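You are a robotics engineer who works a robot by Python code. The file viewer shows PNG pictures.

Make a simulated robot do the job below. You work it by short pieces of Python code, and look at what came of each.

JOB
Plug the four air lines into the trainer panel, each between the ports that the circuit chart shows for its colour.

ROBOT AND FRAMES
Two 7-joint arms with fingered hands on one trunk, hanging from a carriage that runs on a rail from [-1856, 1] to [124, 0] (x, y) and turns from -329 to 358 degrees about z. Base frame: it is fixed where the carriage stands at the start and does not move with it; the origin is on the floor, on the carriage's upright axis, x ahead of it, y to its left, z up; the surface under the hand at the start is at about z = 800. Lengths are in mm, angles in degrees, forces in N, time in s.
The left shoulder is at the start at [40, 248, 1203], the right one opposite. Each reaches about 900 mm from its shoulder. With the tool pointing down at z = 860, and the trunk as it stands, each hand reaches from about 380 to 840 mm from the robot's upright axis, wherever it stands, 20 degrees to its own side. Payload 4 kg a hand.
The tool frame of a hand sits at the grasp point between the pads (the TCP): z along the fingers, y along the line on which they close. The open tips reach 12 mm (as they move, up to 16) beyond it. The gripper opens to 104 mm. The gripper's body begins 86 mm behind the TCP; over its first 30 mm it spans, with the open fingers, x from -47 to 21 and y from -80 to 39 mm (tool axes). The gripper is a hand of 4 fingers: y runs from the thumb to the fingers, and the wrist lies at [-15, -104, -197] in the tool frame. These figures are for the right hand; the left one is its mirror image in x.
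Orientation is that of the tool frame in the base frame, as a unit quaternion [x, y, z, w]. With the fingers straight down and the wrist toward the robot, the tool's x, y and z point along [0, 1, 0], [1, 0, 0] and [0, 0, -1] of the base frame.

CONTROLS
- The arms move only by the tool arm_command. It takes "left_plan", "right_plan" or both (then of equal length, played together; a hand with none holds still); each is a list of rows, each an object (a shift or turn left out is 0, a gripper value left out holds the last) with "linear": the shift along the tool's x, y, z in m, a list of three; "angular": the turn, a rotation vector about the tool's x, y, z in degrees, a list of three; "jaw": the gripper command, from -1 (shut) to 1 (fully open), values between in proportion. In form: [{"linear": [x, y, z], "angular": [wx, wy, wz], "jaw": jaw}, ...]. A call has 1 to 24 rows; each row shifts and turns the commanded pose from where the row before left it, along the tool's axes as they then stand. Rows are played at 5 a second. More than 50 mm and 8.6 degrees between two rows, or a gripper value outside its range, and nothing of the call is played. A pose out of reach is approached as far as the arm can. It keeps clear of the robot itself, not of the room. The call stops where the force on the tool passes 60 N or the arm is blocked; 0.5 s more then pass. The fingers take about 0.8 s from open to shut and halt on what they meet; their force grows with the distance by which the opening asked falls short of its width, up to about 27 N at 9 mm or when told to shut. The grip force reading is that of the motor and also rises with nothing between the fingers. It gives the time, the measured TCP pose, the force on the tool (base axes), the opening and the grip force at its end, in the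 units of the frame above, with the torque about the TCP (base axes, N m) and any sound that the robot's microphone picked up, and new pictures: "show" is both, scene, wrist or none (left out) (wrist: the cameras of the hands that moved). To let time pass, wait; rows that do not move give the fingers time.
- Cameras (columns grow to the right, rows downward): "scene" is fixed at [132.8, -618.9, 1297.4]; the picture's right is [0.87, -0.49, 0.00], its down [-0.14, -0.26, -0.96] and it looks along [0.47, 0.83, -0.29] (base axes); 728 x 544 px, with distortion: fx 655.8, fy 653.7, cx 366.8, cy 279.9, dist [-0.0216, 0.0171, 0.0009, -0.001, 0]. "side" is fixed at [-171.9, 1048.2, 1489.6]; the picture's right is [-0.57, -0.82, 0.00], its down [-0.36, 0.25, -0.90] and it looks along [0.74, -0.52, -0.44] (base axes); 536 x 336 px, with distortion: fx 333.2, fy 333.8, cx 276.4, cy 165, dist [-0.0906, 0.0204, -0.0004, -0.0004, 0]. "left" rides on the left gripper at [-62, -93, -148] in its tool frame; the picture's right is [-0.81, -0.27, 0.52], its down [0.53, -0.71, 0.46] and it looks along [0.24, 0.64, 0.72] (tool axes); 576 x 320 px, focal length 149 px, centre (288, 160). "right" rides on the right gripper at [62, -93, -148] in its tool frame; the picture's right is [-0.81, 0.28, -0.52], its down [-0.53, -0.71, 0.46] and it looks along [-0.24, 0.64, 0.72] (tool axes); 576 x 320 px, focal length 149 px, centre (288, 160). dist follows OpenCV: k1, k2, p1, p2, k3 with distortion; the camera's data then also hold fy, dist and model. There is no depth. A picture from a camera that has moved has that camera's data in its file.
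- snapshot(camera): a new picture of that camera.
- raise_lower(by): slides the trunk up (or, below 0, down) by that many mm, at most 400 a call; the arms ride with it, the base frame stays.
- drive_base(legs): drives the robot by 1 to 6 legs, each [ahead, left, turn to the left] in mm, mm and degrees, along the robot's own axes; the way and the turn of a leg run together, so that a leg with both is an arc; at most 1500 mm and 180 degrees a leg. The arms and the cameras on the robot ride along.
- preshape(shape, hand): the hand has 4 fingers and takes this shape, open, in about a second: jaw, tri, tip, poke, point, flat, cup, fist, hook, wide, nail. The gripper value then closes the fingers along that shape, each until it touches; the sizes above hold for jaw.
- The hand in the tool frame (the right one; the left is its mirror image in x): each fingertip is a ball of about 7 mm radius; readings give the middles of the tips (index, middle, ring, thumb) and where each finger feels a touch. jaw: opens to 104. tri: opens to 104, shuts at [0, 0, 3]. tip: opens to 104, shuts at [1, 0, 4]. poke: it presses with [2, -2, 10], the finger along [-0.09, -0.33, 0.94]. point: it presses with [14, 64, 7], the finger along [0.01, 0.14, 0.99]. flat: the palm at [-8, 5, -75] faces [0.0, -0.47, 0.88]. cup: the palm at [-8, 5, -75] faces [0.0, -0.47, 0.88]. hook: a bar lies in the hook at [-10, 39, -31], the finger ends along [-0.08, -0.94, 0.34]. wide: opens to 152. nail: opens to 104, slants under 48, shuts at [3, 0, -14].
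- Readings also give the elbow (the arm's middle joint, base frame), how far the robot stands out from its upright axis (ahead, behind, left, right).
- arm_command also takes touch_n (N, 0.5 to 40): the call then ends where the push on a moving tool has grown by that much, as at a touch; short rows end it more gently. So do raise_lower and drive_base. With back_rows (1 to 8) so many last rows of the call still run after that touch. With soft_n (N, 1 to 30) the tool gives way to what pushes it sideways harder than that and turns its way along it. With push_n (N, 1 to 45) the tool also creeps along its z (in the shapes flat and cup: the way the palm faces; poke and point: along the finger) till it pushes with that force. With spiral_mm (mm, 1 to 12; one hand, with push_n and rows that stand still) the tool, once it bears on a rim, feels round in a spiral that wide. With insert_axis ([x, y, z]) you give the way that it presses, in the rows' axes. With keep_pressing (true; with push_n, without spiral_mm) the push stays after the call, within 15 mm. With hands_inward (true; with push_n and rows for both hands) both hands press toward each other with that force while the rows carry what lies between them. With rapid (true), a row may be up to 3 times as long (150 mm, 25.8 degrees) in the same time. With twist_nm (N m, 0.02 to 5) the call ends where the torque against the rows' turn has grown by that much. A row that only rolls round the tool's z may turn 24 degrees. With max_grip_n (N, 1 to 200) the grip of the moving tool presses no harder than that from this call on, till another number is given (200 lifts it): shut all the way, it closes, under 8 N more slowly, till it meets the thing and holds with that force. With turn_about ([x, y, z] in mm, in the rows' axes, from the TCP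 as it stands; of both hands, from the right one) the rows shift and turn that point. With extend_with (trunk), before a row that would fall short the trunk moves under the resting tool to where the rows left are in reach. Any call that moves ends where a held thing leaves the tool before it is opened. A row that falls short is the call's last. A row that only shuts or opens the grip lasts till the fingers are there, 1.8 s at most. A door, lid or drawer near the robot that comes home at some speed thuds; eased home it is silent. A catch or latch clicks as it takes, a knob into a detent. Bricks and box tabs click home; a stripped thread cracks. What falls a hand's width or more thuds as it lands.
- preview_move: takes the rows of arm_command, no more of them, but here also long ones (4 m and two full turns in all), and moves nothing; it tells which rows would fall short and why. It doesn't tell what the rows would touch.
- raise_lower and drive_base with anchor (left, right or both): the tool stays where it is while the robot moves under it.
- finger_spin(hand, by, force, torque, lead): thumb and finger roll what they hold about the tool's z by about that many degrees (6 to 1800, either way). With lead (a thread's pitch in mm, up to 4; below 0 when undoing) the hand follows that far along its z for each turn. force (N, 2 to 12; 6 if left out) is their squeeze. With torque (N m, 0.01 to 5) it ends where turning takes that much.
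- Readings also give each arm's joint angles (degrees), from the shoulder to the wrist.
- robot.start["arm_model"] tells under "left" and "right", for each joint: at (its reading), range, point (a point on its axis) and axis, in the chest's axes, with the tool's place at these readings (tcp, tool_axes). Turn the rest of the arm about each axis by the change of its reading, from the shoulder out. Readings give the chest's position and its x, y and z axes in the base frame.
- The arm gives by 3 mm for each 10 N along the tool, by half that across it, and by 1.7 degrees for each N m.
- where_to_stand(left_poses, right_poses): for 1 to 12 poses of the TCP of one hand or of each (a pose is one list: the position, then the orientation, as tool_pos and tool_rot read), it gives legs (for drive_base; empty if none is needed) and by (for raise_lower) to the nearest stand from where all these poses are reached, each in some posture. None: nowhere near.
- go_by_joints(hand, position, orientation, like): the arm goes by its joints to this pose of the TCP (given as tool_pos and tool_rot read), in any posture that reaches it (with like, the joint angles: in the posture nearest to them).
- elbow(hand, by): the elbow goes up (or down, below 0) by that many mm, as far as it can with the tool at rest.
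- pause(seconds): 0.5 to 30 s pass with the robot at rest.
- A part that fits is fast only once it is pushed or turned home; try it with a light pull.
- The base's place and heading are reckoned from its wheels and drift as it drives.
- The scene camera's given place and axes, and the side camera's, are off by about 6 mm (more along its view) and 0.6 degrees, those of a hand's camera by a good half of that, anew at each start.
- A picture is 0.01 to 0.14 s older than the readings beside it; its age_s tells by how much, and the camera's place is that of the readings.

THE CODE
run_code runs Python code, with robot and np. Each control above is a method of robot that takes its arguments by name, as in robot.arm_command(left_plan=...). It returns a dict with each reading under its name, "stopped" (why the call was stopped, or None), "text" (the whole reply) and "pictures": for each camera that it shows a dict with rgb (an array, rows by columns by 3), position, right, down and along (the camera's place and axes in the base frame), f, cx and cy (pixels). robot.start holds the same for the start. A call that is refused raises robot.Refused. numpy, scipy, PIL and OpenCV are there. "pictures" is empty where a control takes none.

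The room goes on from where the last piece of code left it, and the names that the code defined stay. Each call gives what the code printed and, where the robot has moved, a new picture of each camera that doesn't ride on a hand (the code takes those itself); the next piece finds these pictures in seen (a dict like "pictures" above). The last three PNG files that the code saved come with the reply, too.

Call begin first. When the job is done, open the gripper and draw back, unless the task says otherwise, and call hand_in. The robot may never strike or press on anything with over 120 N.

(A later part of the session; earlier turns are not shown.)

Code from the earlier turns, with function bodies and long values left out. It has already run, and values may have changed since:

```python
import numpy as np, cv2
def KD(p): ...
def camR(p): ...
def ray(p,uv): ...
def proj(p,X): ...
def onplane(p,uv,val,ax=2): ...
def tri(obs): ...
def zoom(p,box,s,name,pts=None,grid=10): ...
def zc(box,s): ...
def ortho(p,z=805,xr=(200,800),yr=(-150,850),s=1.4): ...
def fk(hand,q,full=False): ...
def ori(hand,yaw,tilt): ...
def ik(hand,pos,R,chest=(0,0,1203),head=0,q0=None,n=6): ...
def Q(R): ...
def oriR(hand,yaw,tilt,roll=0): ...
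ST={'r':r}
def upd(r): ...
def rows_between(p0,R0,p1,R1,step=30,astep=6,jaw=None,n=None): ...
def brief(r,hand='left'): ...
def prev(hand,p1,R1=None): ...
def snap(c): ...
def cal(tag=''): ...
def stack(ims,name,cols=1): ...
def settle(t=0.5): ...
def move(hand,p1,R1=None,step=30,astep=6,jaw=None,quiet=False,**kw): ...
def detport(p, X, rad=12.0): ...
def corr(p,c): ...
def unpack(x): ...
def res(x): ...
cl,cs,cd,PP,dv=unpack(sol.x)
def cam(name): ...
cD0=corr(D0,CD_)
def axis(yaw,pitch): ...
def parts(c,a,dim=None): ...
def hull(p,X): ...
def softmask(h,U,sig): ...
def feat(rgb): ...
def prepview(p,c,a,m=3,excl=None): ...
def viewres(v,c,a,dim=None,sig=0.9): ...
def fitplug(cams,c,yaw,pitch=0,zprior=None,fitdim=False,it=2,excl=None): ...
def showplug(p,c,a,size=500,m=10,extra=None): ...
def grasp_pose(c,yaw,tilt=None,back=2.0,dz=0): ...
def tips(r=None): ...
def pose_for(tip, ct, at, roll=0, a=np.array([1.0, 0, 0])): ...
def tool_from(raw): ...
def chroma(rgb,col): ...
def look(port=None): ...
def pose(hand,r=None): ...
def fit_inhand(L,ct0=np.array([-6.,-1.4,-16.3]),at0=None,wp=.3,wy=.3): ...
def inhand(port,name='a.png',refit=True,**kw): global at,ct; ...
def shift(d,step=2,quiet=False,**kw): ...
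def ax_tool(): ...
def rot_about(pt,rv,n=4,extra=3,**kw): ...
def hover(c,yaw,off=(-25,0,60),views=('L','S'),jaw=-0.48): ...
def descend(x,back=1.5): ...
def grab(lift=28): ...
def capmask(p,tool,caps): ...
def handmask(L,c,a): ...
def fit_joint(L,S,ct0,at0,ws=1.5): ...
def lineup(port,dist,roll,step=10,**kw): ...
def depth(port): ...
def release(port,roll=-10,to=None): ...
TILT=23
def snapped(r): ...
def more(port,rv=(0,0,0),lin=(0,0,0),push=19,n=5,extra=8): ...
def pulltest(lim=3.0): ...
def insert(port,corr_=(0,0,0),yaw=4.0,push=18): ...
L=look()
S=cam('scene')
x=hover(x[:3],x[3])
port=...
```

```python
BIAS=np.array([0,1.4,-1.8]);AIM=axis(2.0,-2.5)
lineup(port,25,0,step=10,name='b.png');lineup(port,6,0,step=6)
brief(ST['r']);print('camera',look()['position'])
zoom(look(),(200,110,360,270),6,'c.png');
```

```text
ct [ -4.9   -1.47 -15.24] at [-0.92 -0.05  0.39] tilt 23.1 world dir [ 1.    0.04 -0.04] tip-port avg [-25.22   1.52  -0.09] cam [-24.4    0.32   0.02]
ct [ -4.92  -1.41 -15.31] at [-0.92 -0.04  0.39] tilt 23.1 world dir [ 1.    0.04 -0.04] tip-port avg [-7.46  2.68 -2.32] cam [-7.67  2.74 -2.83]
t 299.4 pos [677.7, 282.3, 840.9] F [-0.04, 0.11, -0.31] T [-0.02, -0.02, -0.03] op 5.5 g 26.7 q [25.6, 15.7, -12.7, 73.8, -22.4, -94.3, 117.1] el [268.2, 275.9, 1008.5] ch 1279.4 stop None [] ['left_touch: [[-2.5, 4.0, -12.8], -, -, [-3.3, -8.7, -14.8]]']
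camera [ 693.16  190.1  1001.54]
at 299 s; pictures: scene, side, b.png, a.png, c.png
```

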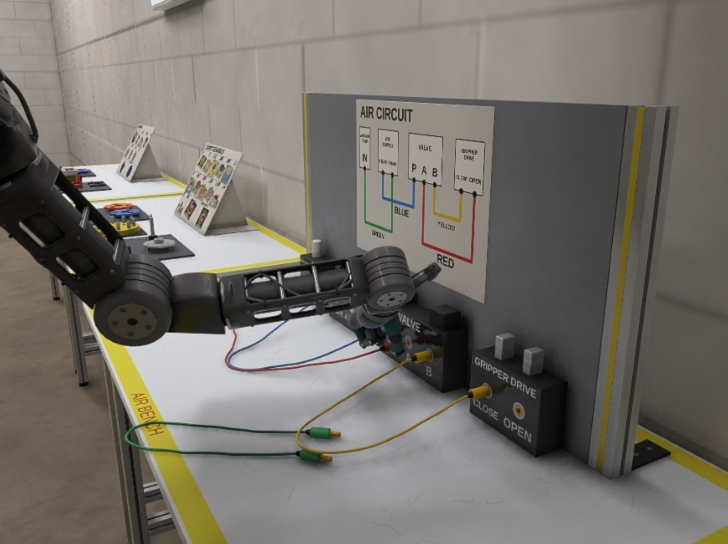

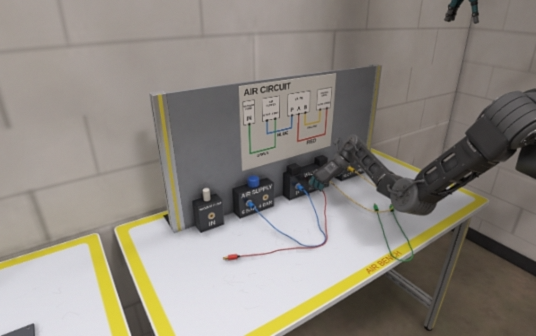

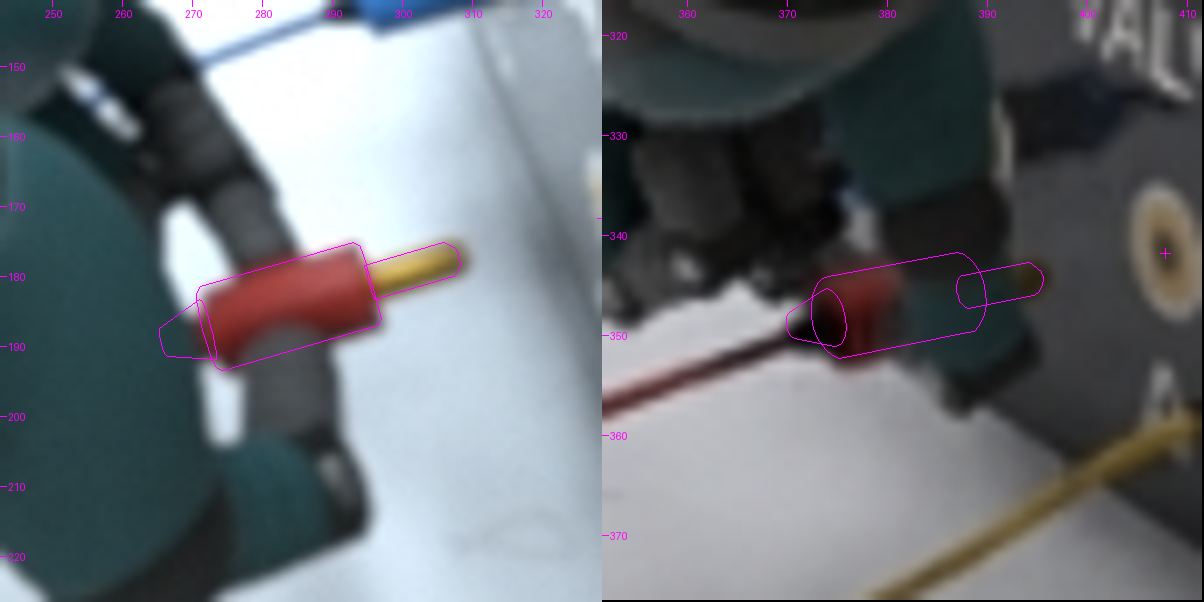

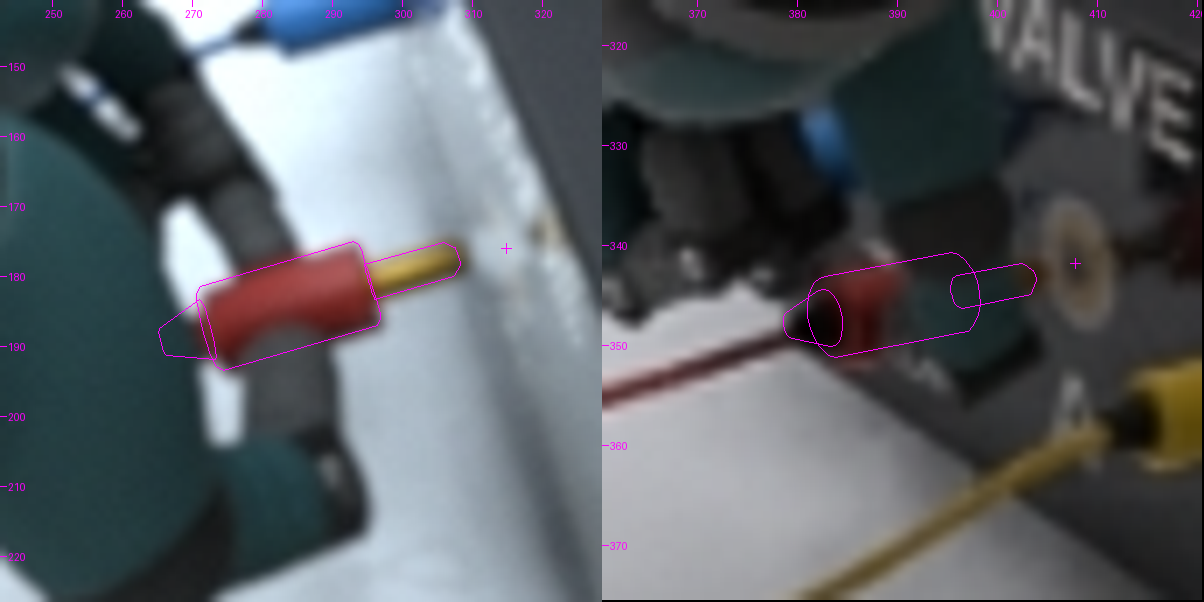

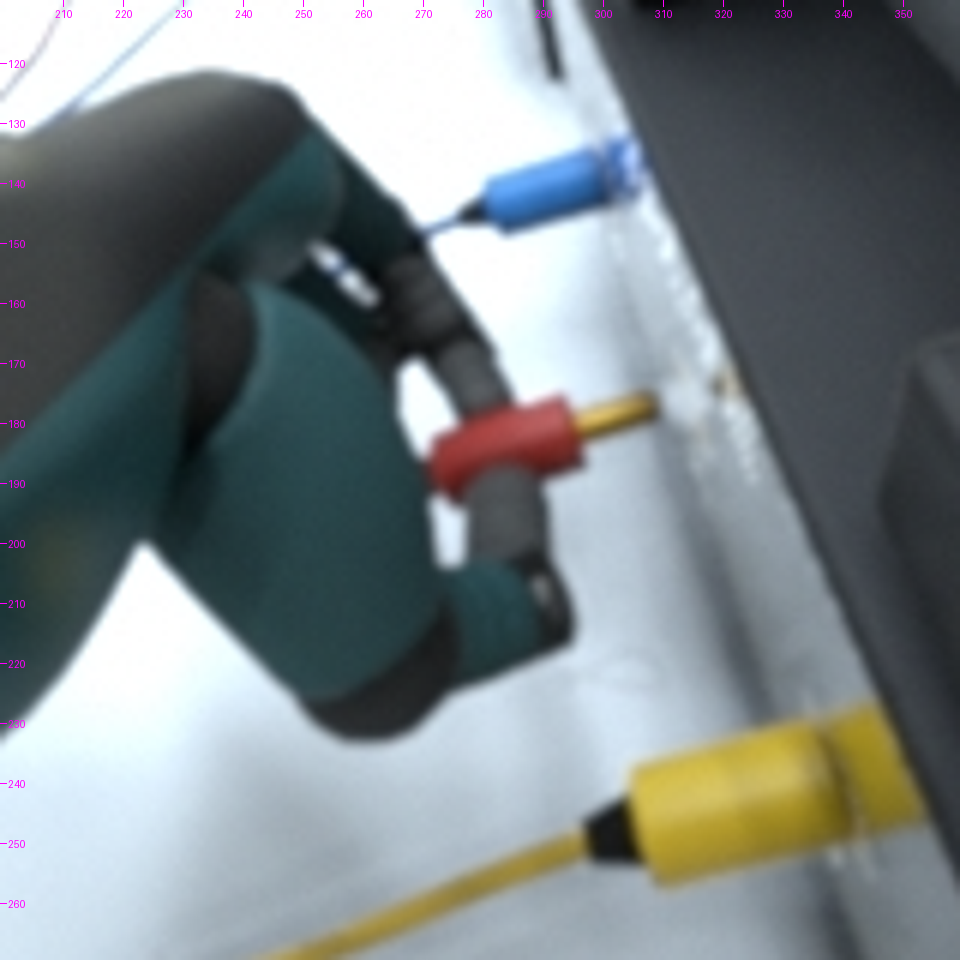

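```python
ok=insert(port,(0,-1.0,0.7),yaw=3.5,push=19);print(ok)
inhand(port,refit=False);
```

```text
t 303.4 pos [690.5, 282.0, 840.5] F [-2.66, 0.9, 0.91] T [-0.03, -0.07, 0.05] op 5.6 g 27.1 q [27.9, 15.1, -12.8, 70.5, -22.7, -93.1, 117.2] el [276.2, 273.7, 1014.8] ch 1279.4 stop None [] ['left_touch: [[-2.2, 6.0, -12.6], -, -, [-1.0, -9.3, -14.8]]']
tip-port [ 4.91  2.35 -2.2 ]
t 307.3 pos [701.0, 282.1, 841.4] F [-14.93, -0.72, 1.63] T [0.01, -0.28, 0.01] op 6.0 g 26.6 q [33.5, 13.3, -12.5, 62.3, -23.5, -93.6, 118.6] el [300.9, 258.9, 1029.9] ch 1280.3 stop None ['heard: snap'] ['left_touch: [[-3.3, 6.1, -12.8], -, -, [-1.2, -9.8, -14.1]]']
tip-port [16.45  3.43 -2.54]
camera [ 726.95  190.25 1001.97]
True
ct [ -4.92  -1.41 -15.31] at [-0.92 -0.04  0.39] tilt 23.1 world dir [ 0.99  0.1  -0.07] tip-port avg [16.45  3.43 -2.54] cam [16.48  2.74 -2.97]
at 307 s; pictures: scene, side, a.png
```

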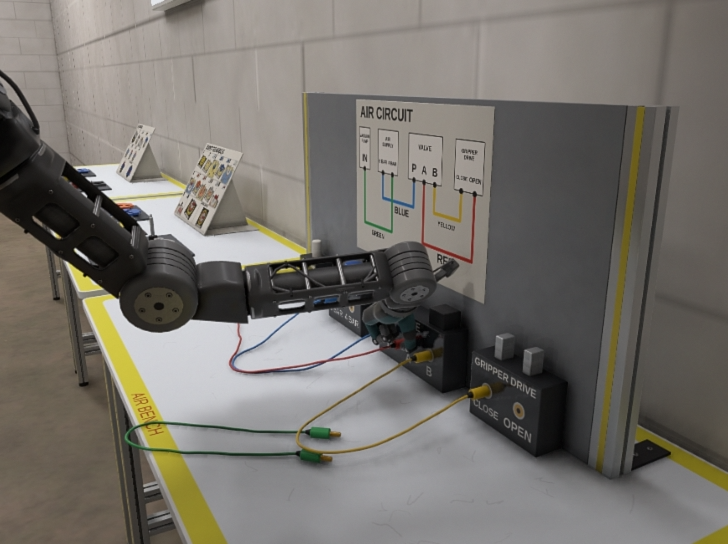

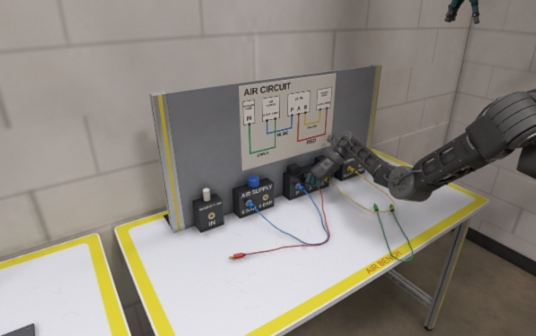

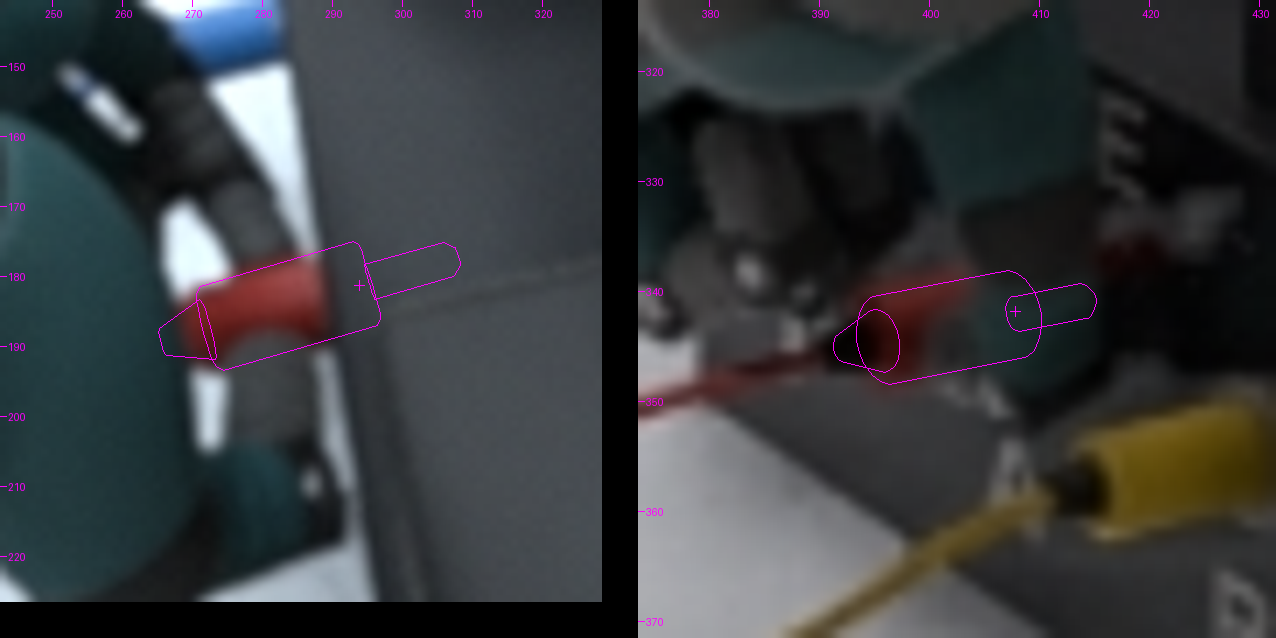

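```python
more(port,(0,0,0),(0,0,0.4),push=18,n=2,extra=4)
if pulltest(): release(port,0)
ortho(cam('side'),z=808).save('b.png')
```

```text
t 308.6 pos [701.0, 282.0, 841.5] F [-17.31, -0.99, 0.66] T [-0.04, -0.27, 0.0] op 6.0 g 26.4 q [34.6, 13.0, -12.3, 60.9, -23.3, -94.2, 118.0] el [305.1, 256.6, 1036.1] ch 1280.3 stop None [] ['left_touch: [[-3.6, 5.2, -13.1], -, -, [0.1, -9.1, -14.0]]']
tip-port [17.71  4.6  -2.74]
camera [ 732.68  192.87 1002.32]
0 [700.5, 281.9, 841.8] [-12.35, 0.02, -1.5] []
1 [701.6, 282.0, 840.8] [-8.09, 0.07, -1.31] []
2 [701.1, 281.9, 841.0] [-4.61, 0.19, -2.03] []
3 [698.9, 280.9, 842.8] [0.18, 0.44, -2.42] []
4 [698.8, 281.0, 843.0] [2.56, 0.0, -3.25] []
5 [698.9, 281.0, 843.0] [3.14, 0.31, -2.32] []
t 317.1 pos [698.8, 281.0, 843.0] F [0.24, -0.24, -0.21] T [0.0, 0.01, 0.02] op 28.4 g 0.1 q [33.4, 13.1, -12.2, 62.6, -23.5, -95.0, 117.6] el [300.1, 257.7, 1031.9] ch 1277.9 stop None [] []
seat [699.96 280.19 857.96  -1.13   2.34] [0.72 0.99 0.41] 2.5872931492301032
at 320 s; pictures: scene, side, a.png, b.png
```

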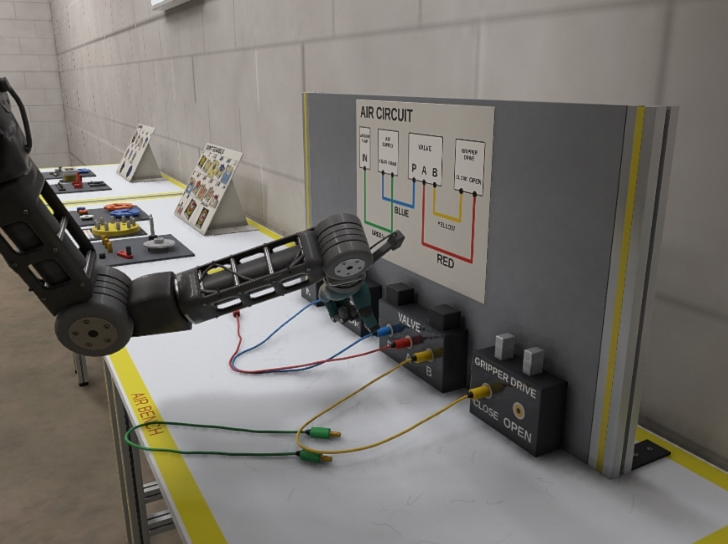

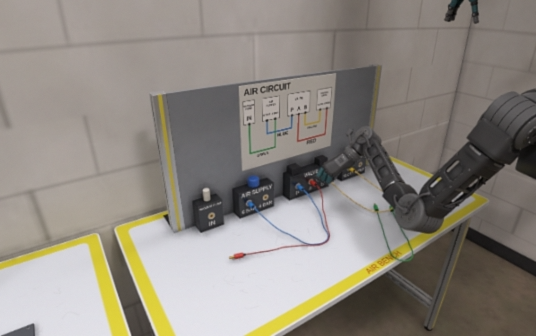

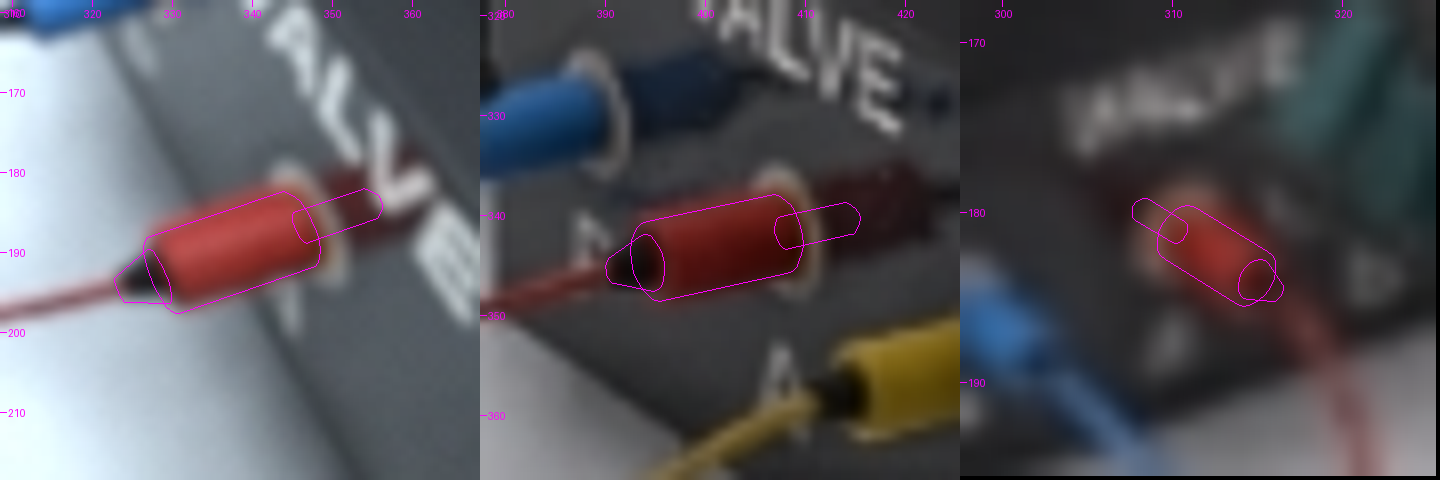

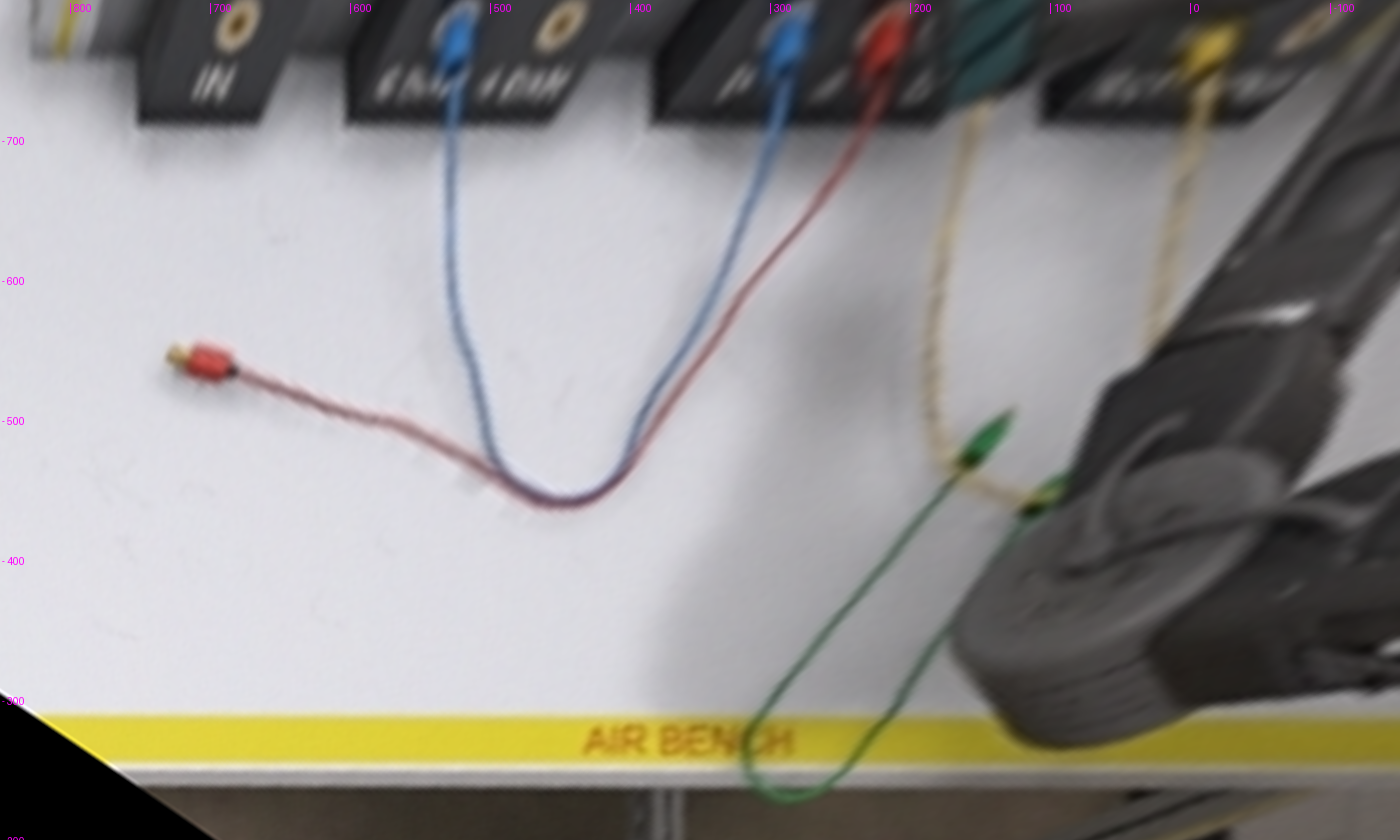

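```python
move('left',(560,560,920),ori('left',10,TILT))
L=look();S=cam('scene');D=cam('side')
x,c=fitplug([L,D],np.array([541,700,810.]),77,zprior=810,it=3);print(x)
stack([showplug(q,x[:3],axis(x[3],0),500,15) for q in (L,S,D)],'a.png',cols=3)
q0=ST['r']['left_joint angles']
for yw in [45,60,75]:
    p,R=grasp_pose(x[:3],yw)
    for dz in [60,0]:
        print(yw,dz,ik('left',p+[0,0,dz],R,(0,0,1278),-12.1,q0=q0,n=1)[0][1:])
p,R=grasp_pose(x[:3],x[3]);prev('left',p+[0,0,60],R)
```

```text
t 323.2 pos [558.2, 559.0, 919.6] F [-0.17, 0.44, 0.1] T [0.02, 0.01, 0.04] op 28.1 g 0.3 q [-3.7, 35.0, 21.7, 99.7, -4.8, -90.9, 101.0] el [144.1, 422.2, 1019.2] ch 1280.2 stop None [] []
   err [-1.62 -0.64  0.29] ang 0.26
[536.92 703.36 811.33  77.13   0.  ]
45 60 (np.float64(0.0026316409435589434), array([ 21.,  30.,  35.,  60., -31., -85., 112.]), array([ 246.,  382., 1032.]))
45 0 (np.float64(0.005992710407513151), array([ 24.,  28.,  38.,  49., -37., -75., 117.]), array([ 260.,  371., 1035.]))
60 60 (np.float64(0.011174421622406266), array([ 36.,  27.,  45.,  47., -51., -86., 121.]), array([ 303.,  361., 1065.]))
60 0 (np.float64(0.0053695779361578625), array([ 42.,  29.,  54.,  28., -64., -75., 130.]), array([ 319.,  369., 1088.]))
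75 60 (np.float64(0.024010444502149977), array([ 56.,  36.,  62.,  15., -79., -84., 142.]), array([ 344.,  396., 1150.]))
75 0 (np.float64(19.250351777864108), array([ 50.,  37.,  47.,  10., -61., -80., 148.]), array([ 333.,  400., 1135.]))
left hand would fall short: row 12 (row 12: the arm is stretched; short by 3.0 mm and 1.0 degrees; the last pose is in reach with the trunk moved by -50.0 mm; with extend_with the robot looks for a place from which the rows are in reach)
left fingertips at the last pose, as now bent (base frame): [[515.0, 707.0, 871.0], [535.0, 680.0, 897.0], [534.0, 661.0, 898.0], [556.0, 697.0, 872.0]]
at 323 s; pictures: scene, side, a.png
```

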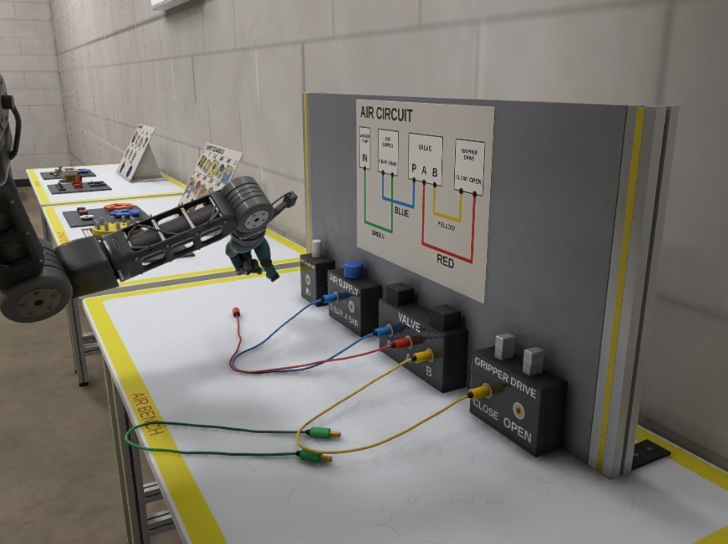

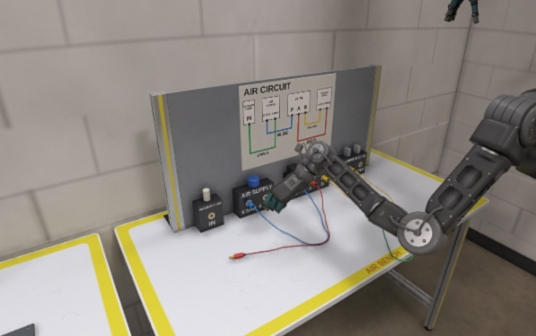

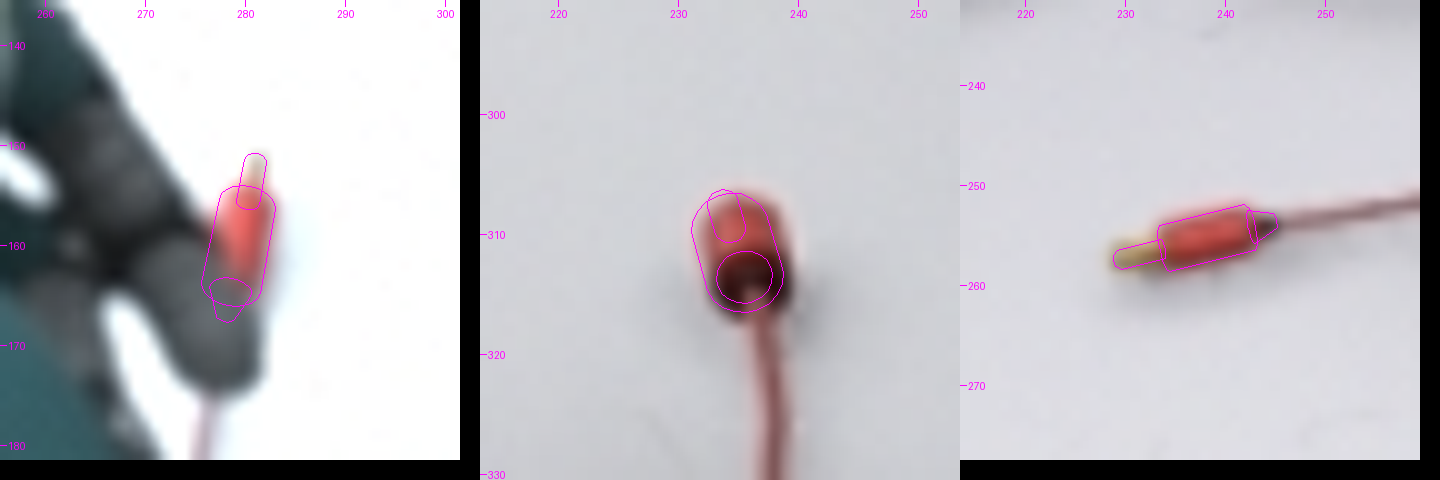

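```python
p,R=grasp_pose(x[:3],76)
for dz in [60,0]: print(dz,ik('left',p+[0,0,dz],R,(0,0,1188),-12.1,q0=q0,n=1)[0][1:])
move('left',(530,630,1000),ori('left',25,TILT),quiet=True)
r=upd(robot.raise_lower(by=-90));settle();brief(r)
prev('left',p+[0,0,60],R)
```

```text
60 (np.float64(0.019222971423383448), array([ 52.,  29.,  52.,  42., -69., -97., 126.]), array([ 350.,  360., 1034.]))
0 (np.float64(0.0026419667870309325), array([ 55.,  30.,  65.,  29., -81., -88., 135.]), array([ 352.,  369., 1046.]))
t 326.7 pos [530.6, 630.9, 909.4] F [-0.1, 0.5, -1.2] T [0.03, 0.03, 0.0] op 28.1 g 0.0 q [0.9, 41.0, 29.0, 97.9, -4.9, -103.6, 102.3] el [170.0, 448.7, 957.7] ch 1191.8 stop None [] []
every row is in reach
left fingertips at the last pose, as now bent (base frame): [[515.0, 707.0, 871.0], [534.0, 680.0, 897.0], [532.0, 661.0, 898.0], [556.0, 697.0, 871.0]]
at 327 s; pictures: scene, side
```

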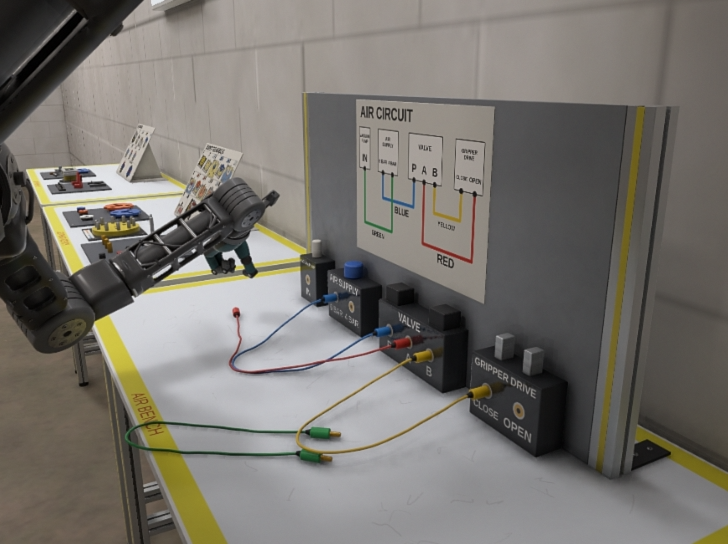

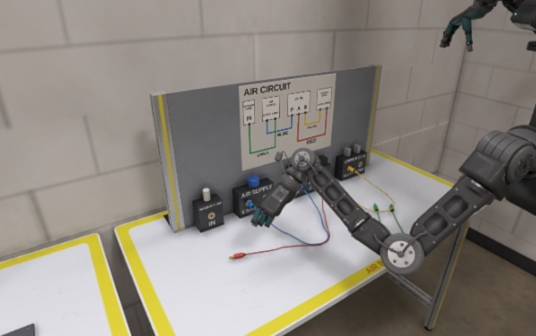

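```python
x=hover(x[:3]+[1,0,-1],76,views=('L','D'))
```

```text
t 330.0 pos [531.0, 681.3, 855.6] F [-0.28, 0.5, 0.39] T [-0.02, 0.02, -0.01] op 28.1 g 0.1 q [34.8, 39.7, 19.0, 50.8, -23.8, -112.3, 136.7] el [295.2, 410.7, 1006.4] ch 1191.8 stop None [] []
   err [-0.44  0.39  0.27] ang 0.35
plug [538.62 702.56 810.11  76.83  -0.42] 1.626216203370895
at 330 s; pictures: scene, side, a.png
```

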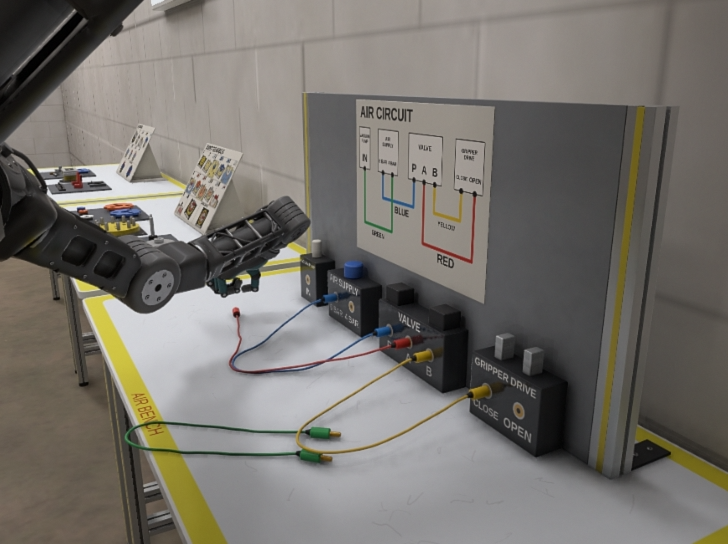

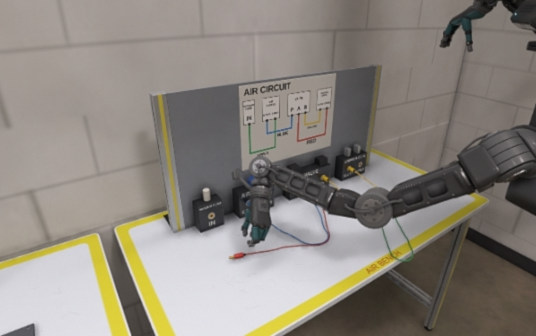

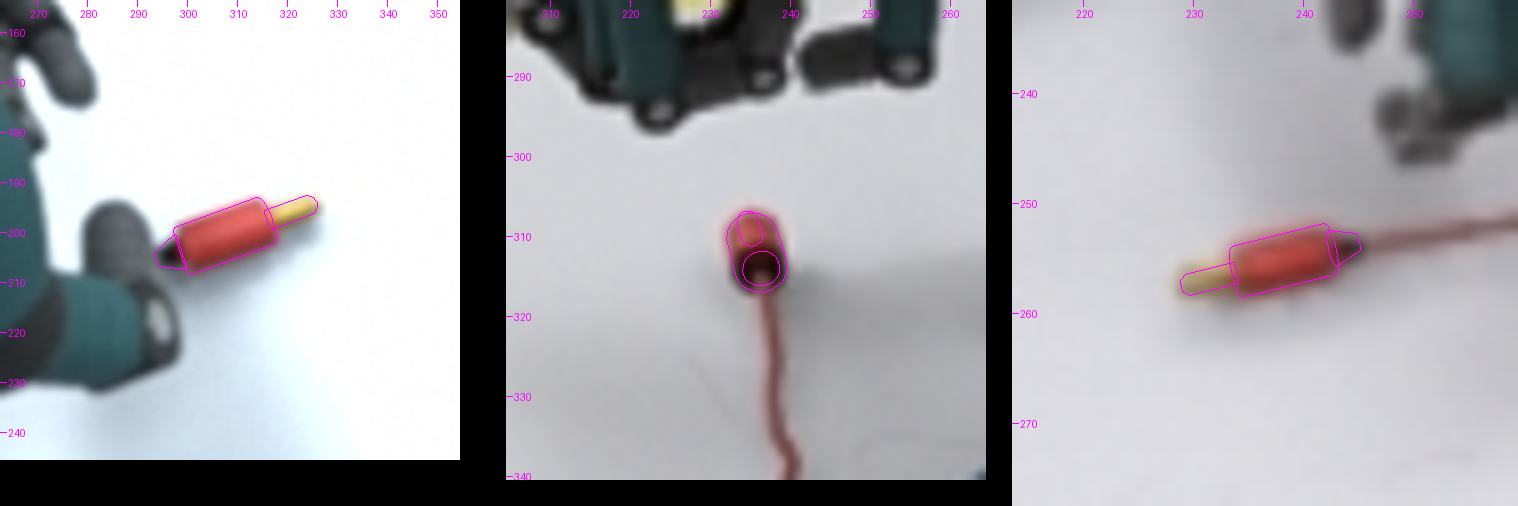

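```python
r=descend(x)
if tips()[[0,3],2].max()<812:
    r=grab()
    port=PP['OP']
    inhand(port)
```

```text
xy err [ 0.28 -0.63  0.  ]
t 334.7 pos [538.4, 705.4, 794.9] F [-0.4, -1.7, 0.4] T [-0.03, -0.02, 0.0] op 28.1 g 0.1 q [48.4, 41.2, 14.7, 21.8, -26.8, -95.2, 144.7] el [330.2, 408.2, 1056.6] ch 1191.8 stop stopped in row 6 (left hand): the force on the tool changed by as much as was asked; the commanded pose now lies on the row's line, as far along as the tool got ["stopped in row 6 (left hand): the force on the tool changed by as much as was asked; the commanded pose now lies on the row's line, as far along as the tool got"] ['left_touch: [-, -, -, [3.1, -22.3, -6.6]]']
tips [516.8  705.78 808.71 558.87 696.88 809.82]
t 337.4 pos [539.5, 704.7, 793.7] F [-0.21, -0.57, 3.29] T [-0.01, 0.01, -0.02] op 9.9 g 5.3 q [49.2, 41.2, 14.4, 20.4, -27.0, -94.6, 145.0] el [332.4, 406.0, 1055.9] ch 1191.8 stop None [] ['left_touch: [[-3.1, 6.6, -13.0], -, -, [-1.5, -9.8, -14.7]]']
t 342.0 pos [538.8, 703.6, 827.3] F [0.01, -0.09, -0.5] T [-0.05, 0.0, 0.03] op 7.4 g 27.1 q [43.7, 41.2, 16.4, 33.1, -25.6, -102.3, 140.9] el [318.3, 410.3, 1043.4] ch 1191.8 stop None [] ['left_touch: [[-3.8, 5.8, -13.3], -, -, [-3.4, -8.2, -14.1]]']
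[[-3.6, 9.8, -14.5], [8.8, -1.6, -56.5], [24.5, -4.1, -65.2], [-3.2, -12.2, -15.0]]
ct [ -4.65  -0.95 -15.61] at [-0.92 -0.03  0.39] tilt 23.0 world dir [0.25 0.97 0.  ] tip-port avg [-166.21  735.55  -14.24] cam [-166.19  735.72  -14.41]
at 342 s; pictures: scene, side, a.png
```

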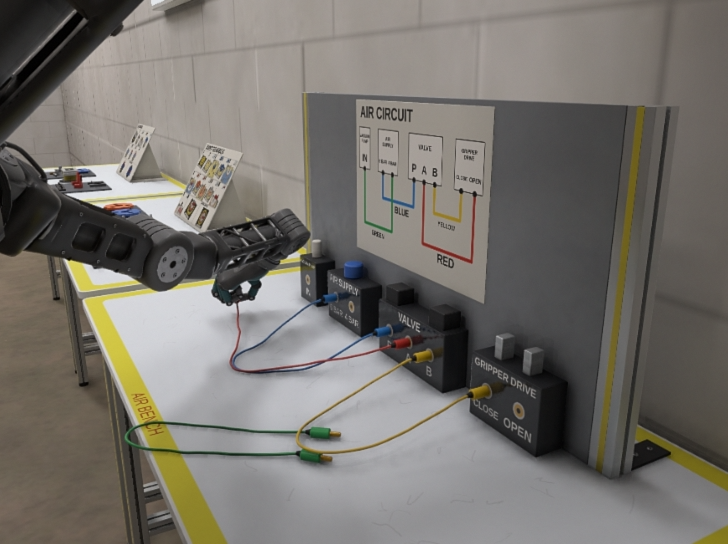

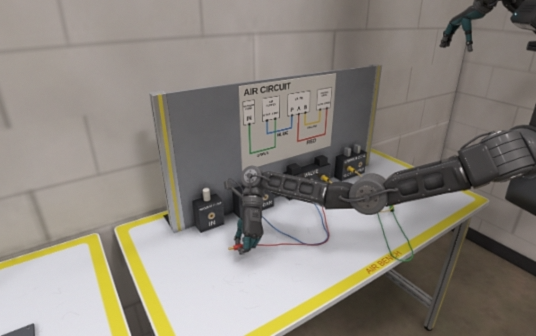

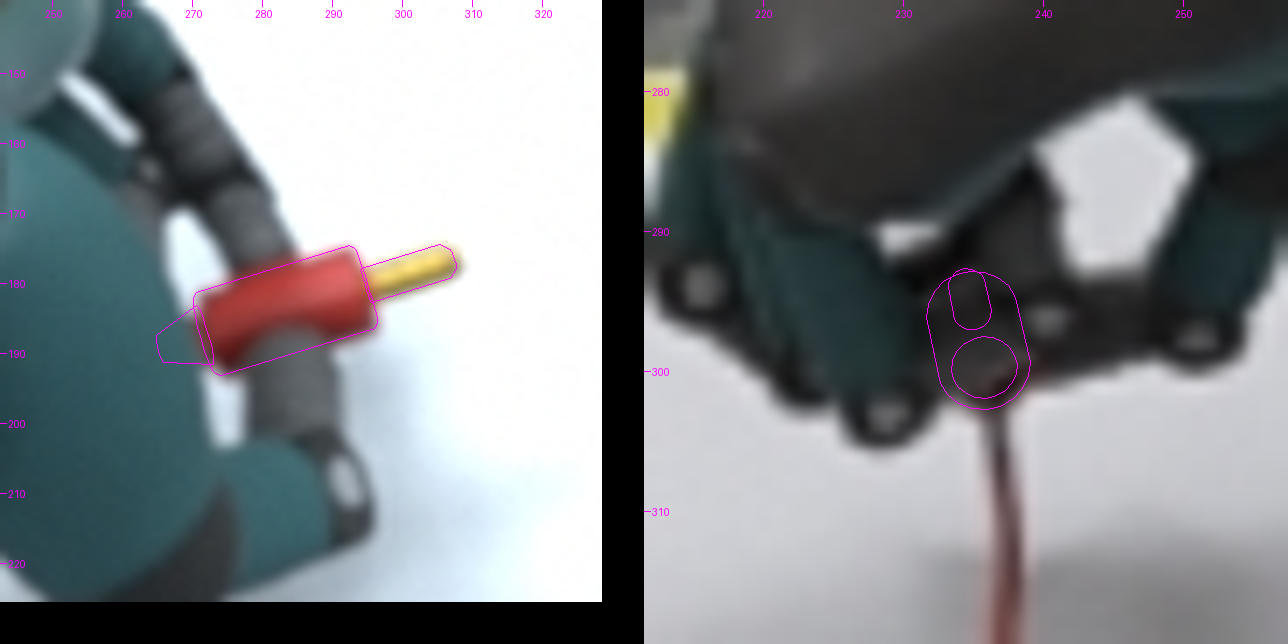

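```python
r=move('left',(505,650,865),ori('left',45,TILT+3),step=12,astep=3)
r=move('left',(480,600,890),oriR('left',10,TILT+8,-5),step=12,astep=3)
r=upd(robot.raise_lower(by=86));settle();brief(r)
r=move('left',(480,450,1000),oriR('left',0,TILT+14,-15),step=15,astep=3)
```

```text
t 345.2 pos [505.2, 651.8, 865.6] F [0.1, -0.25, 0.17] T [-0.01, -0.01, -0.03] op 7.3 g 27.2 q [4.5, 36.0, 28.1, 90.0, -15.5, -106.6, 116.4] el [180.7, 420.2, 941.2] ch 1191.8 stop None [] ['left_touch: [[-2.2, 5.6, -14.3], -, -, [-4.8, -9.1, -15.1]]']
   err [0.6  1.18 0.06] ang 0.44
t 348.7 pos [479.2, 600.5, 890.5] F [0.08, -0.02, -0.25] T [-0.01, -0.02, 0.02] op 7.3 g 27.4 q [-18.6, 28.9, 43.8, 116.4, 5.0, -87.9, 95.0] el [66.4, 420.3, 926.1] ch 1191.8 stop None [] ['left_touch: [[-4.3, 6.2, -14.5], -, -, [-2.8, -9.1, -15.6]]']
   err [-0.85  0.35  0.56] ang 0.22
t 350.3 pos [478.5, 600.1, 974.4] F [0.2, 0.3, 0.7] T [-0.01, 0.02, -0.03] op 7.6 g 26.8 q [-19.0, 29.4, 43.8, 116.5, 5.3, -88.0, 95.4] el [61.1, 421.5, 1009.2] ch 1274.5 stop None [] ['left_touch: [[-4.7, 6.7, -14.0], -, -, [-4.4, -9.1, -14.6]]']
t 354.0 pos [479.2, 450.6, 1000.4] F [0.15, 0.05, -0.43] T [-0.02, 0.01, 0.0] op 7.6 g 27.1 q [-19.0, 20.6, 36.9, 134.7, 9.1, -93.8, 99.3] el [44.7, 378.2, 989.8] ch 1276.8 stop None [] ['left_touch: [[-4.3, 6.0, -14.0], -, -, [-3.1, -9.8, -14.5]]']
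   err [-0.62 -0.23  0.33] ang 0.1
at 354 s; pictures: scene, side
```

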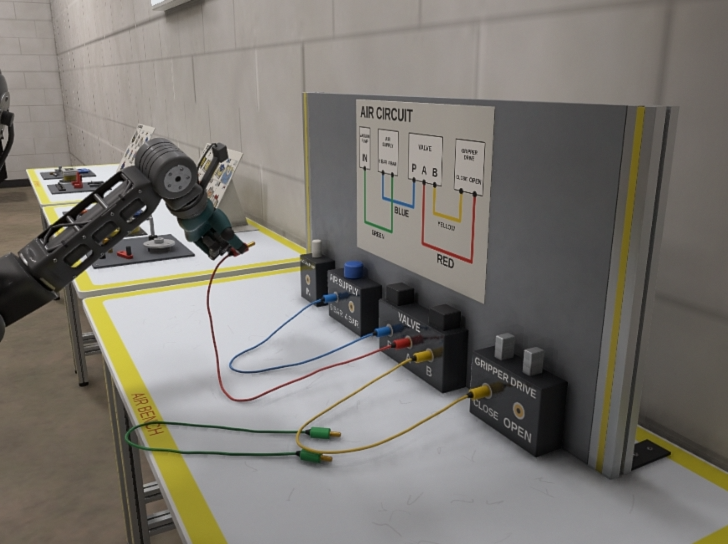

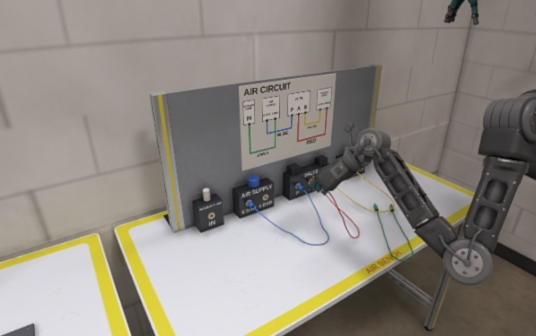

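```python
q0=ST['r']['left_joint angles']
WP=[((530,300,1130),oriR('left',0,55,-25)),((560,130,1130),oriR('left',-10,55,-30)),((590,10,1030),oriR('left',-10,42,-30)),((620,-8,920),oriR('left',-5,30,-22))]
for p,R in WP:
    o=ik('left',p,R,(0,0,1277),-12.1,q0=q0,n=1)[0];print(p,o[1:]);q0=o[2]
for p,R in WP[:2]:
    r=move('left',p,R,step=15,astep=3)
    if r['stopped']:break
```

```text
(530, 300, 1130) (np.float64(0.0027590817627883854), array([  10.,    2.,   15.,  144.,  -20., -108.,  103.]), array([179., 237., 963.]))
(560, 130, 1130) (np.float64(0.0017921325452409918), array([  16.,   -5.,   -8.,  135.,  -28., -109.,  113.]), array([200., 179., 975.]))
(590, 10, 1030) (np.float64(0.0012545750323682307), array([  20.,   -4.,  -20.,  113.,  -22., -106.,  126.]), array([218., 173., 983.]))
(620, -8, 920) (np.float64(0.000976783747799874), array([  25.,   -3.,  -24.,   90.,  -20., -102.,  130.]), array([243., 172., 996.]))
t 358.5 pos [530.6, 300.4, 1129.7] F [0.26, -0.21, 0.34] T [0.04, 0.02, 0.01] op 7.6 g 26.8 q [5.6, 19.6, 11.8, 143.8, -6.8, -111.5, 119.7] el [175.8, 333.0, 979.3] ch 1276.6 stop None [] ['left_touch: [[-4.4, 5.8, -14.4], -, -, [-2.9, -9.2, -15.5]]']
   err [ 0.96  0.77 -0.34] ang 0.54
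t 362.6 pos [559.2, 129.4, 1131.4] F [0.0, -0.1, -0.02] T [0.03, 0.02, -0.01] op 7.5 g 27.2 q [19.0, 10.8, -13.3, 135.5, -14.5, -114.2, 128.0] el [232.0, 257.8, 981.9] ch 1276.0 stop None [] ['left_touch: [[-3.3, 6.0, -14.2], -, -, [-1.6, -9.1, -15.5]]']
   err [-0.93 -0.99  1.38] ang 0.4
at 363 s; pictures: scene, side
```

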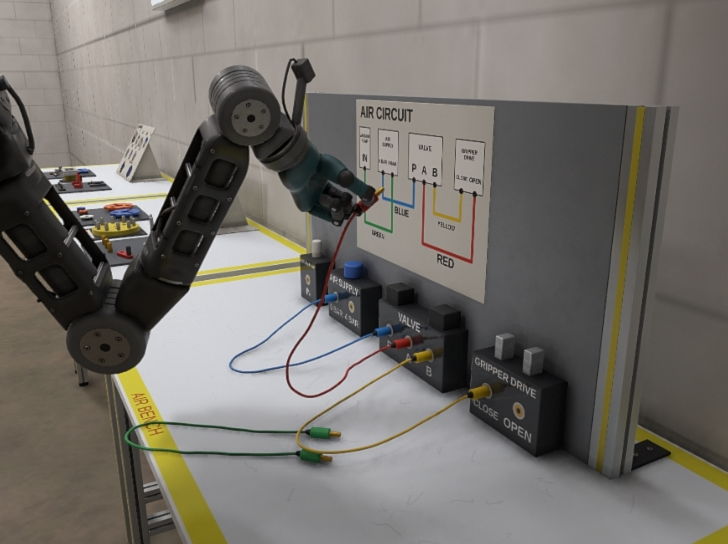

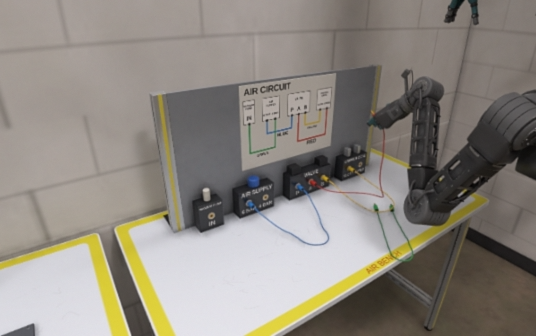

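```python
for p,R in WP[2:]:
    r=move('left',p,R,step=15,astep=3)
    if r['stopped']:break
inhand(port,name='c.png')
BIAS=np.array([0,1.4,-1.7]);AIM=axis(2.0,-2.5)
lineup(port,25,-12,step=10,name='b.png');lineup(port,6,-12,step=6)
brief(ST['r']);print('camera',look()['position'])
```

```text
t 365.8 pos [591.0, 9.9, 1028.0] F [-0.26, 0.13, -0.26] T [0.05, 0.0, -0.01] op 7.5 g 26.9 q [22.3, 2.4, -24.4, 113.1, -16.2, -107.8, 132.6] el [233.2, 207.4, 989.3] ch 1276.2 stop None [] ['left_touch: [[-3.1, 5.9, -13.8], -, -, [-1.1, -9.2, -14.5]]']
   err [ 1.34  0.04 -1.89] ang 0.65
t 368.3 pos [617.8, -5.5, 920.2] F [-0.13, 0.1, -0.11] T [0.01, -0.01, 0.01] op 7.3 g 27.0 q [26.1, 0.4, -27.3, 91.0, -16.3, -102.8, 132.4] el [250.1, 187.4, 998.1] ch 1276.5 stop None [] ['left_touch: [[-3.8, 6.1, -15.0], -, -, [-3.6, -9.2, -14.8]]']
   err [-1.83  1.85  1.3 ] ang 0.58
ct [ -5.51  -0.71 -15.38] at [-0.93  0.01  0.38] tilt 22.4 world dir [ 0.99 -0.04  0.12] tip-port avg [-68.46   4.37  82.22] cam [-68.1    3.68  83.34]
ct [ -4.72  -0.92 -15.67] at [-0.92 -0.04  0.39] tilt 22.9 world dir [ 1.   -0.02 -0.04] tip-port avg [-25.46  -1.37  -1.98] cam [-24.43  -1.15  -1.16]
ct [ -4.66  -0.92 -15.71] at [-0.92 -0.04  0.39] tilt 22.9 world dir [ 1.    0.04 -0.05] tip-port avg [-6.75  2.63 -2.41] cam [-6.89  1.76 -2.52]
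t 373.0 pos [678.6, -6.1, 840.5] F [-0.29, 0.07, -0.2] T [0.0, 0.0, -0.02] op 7.3 g 27.2 q [48.4, -2.8, -40.4, 45.9, -2.1, -96.1, 144.7] el [334.6, 142.4, 1076.2] ch 1275.3 stop None [] ['left_touch: [[-4.3, 6.0, -14.0], -, -, [-3.0, -8.6, -15.4]]']
camera [ 694.65  -63.31 1017.92]
at 373 s; pictures: scene, side, c.png, b.png, a.png
```

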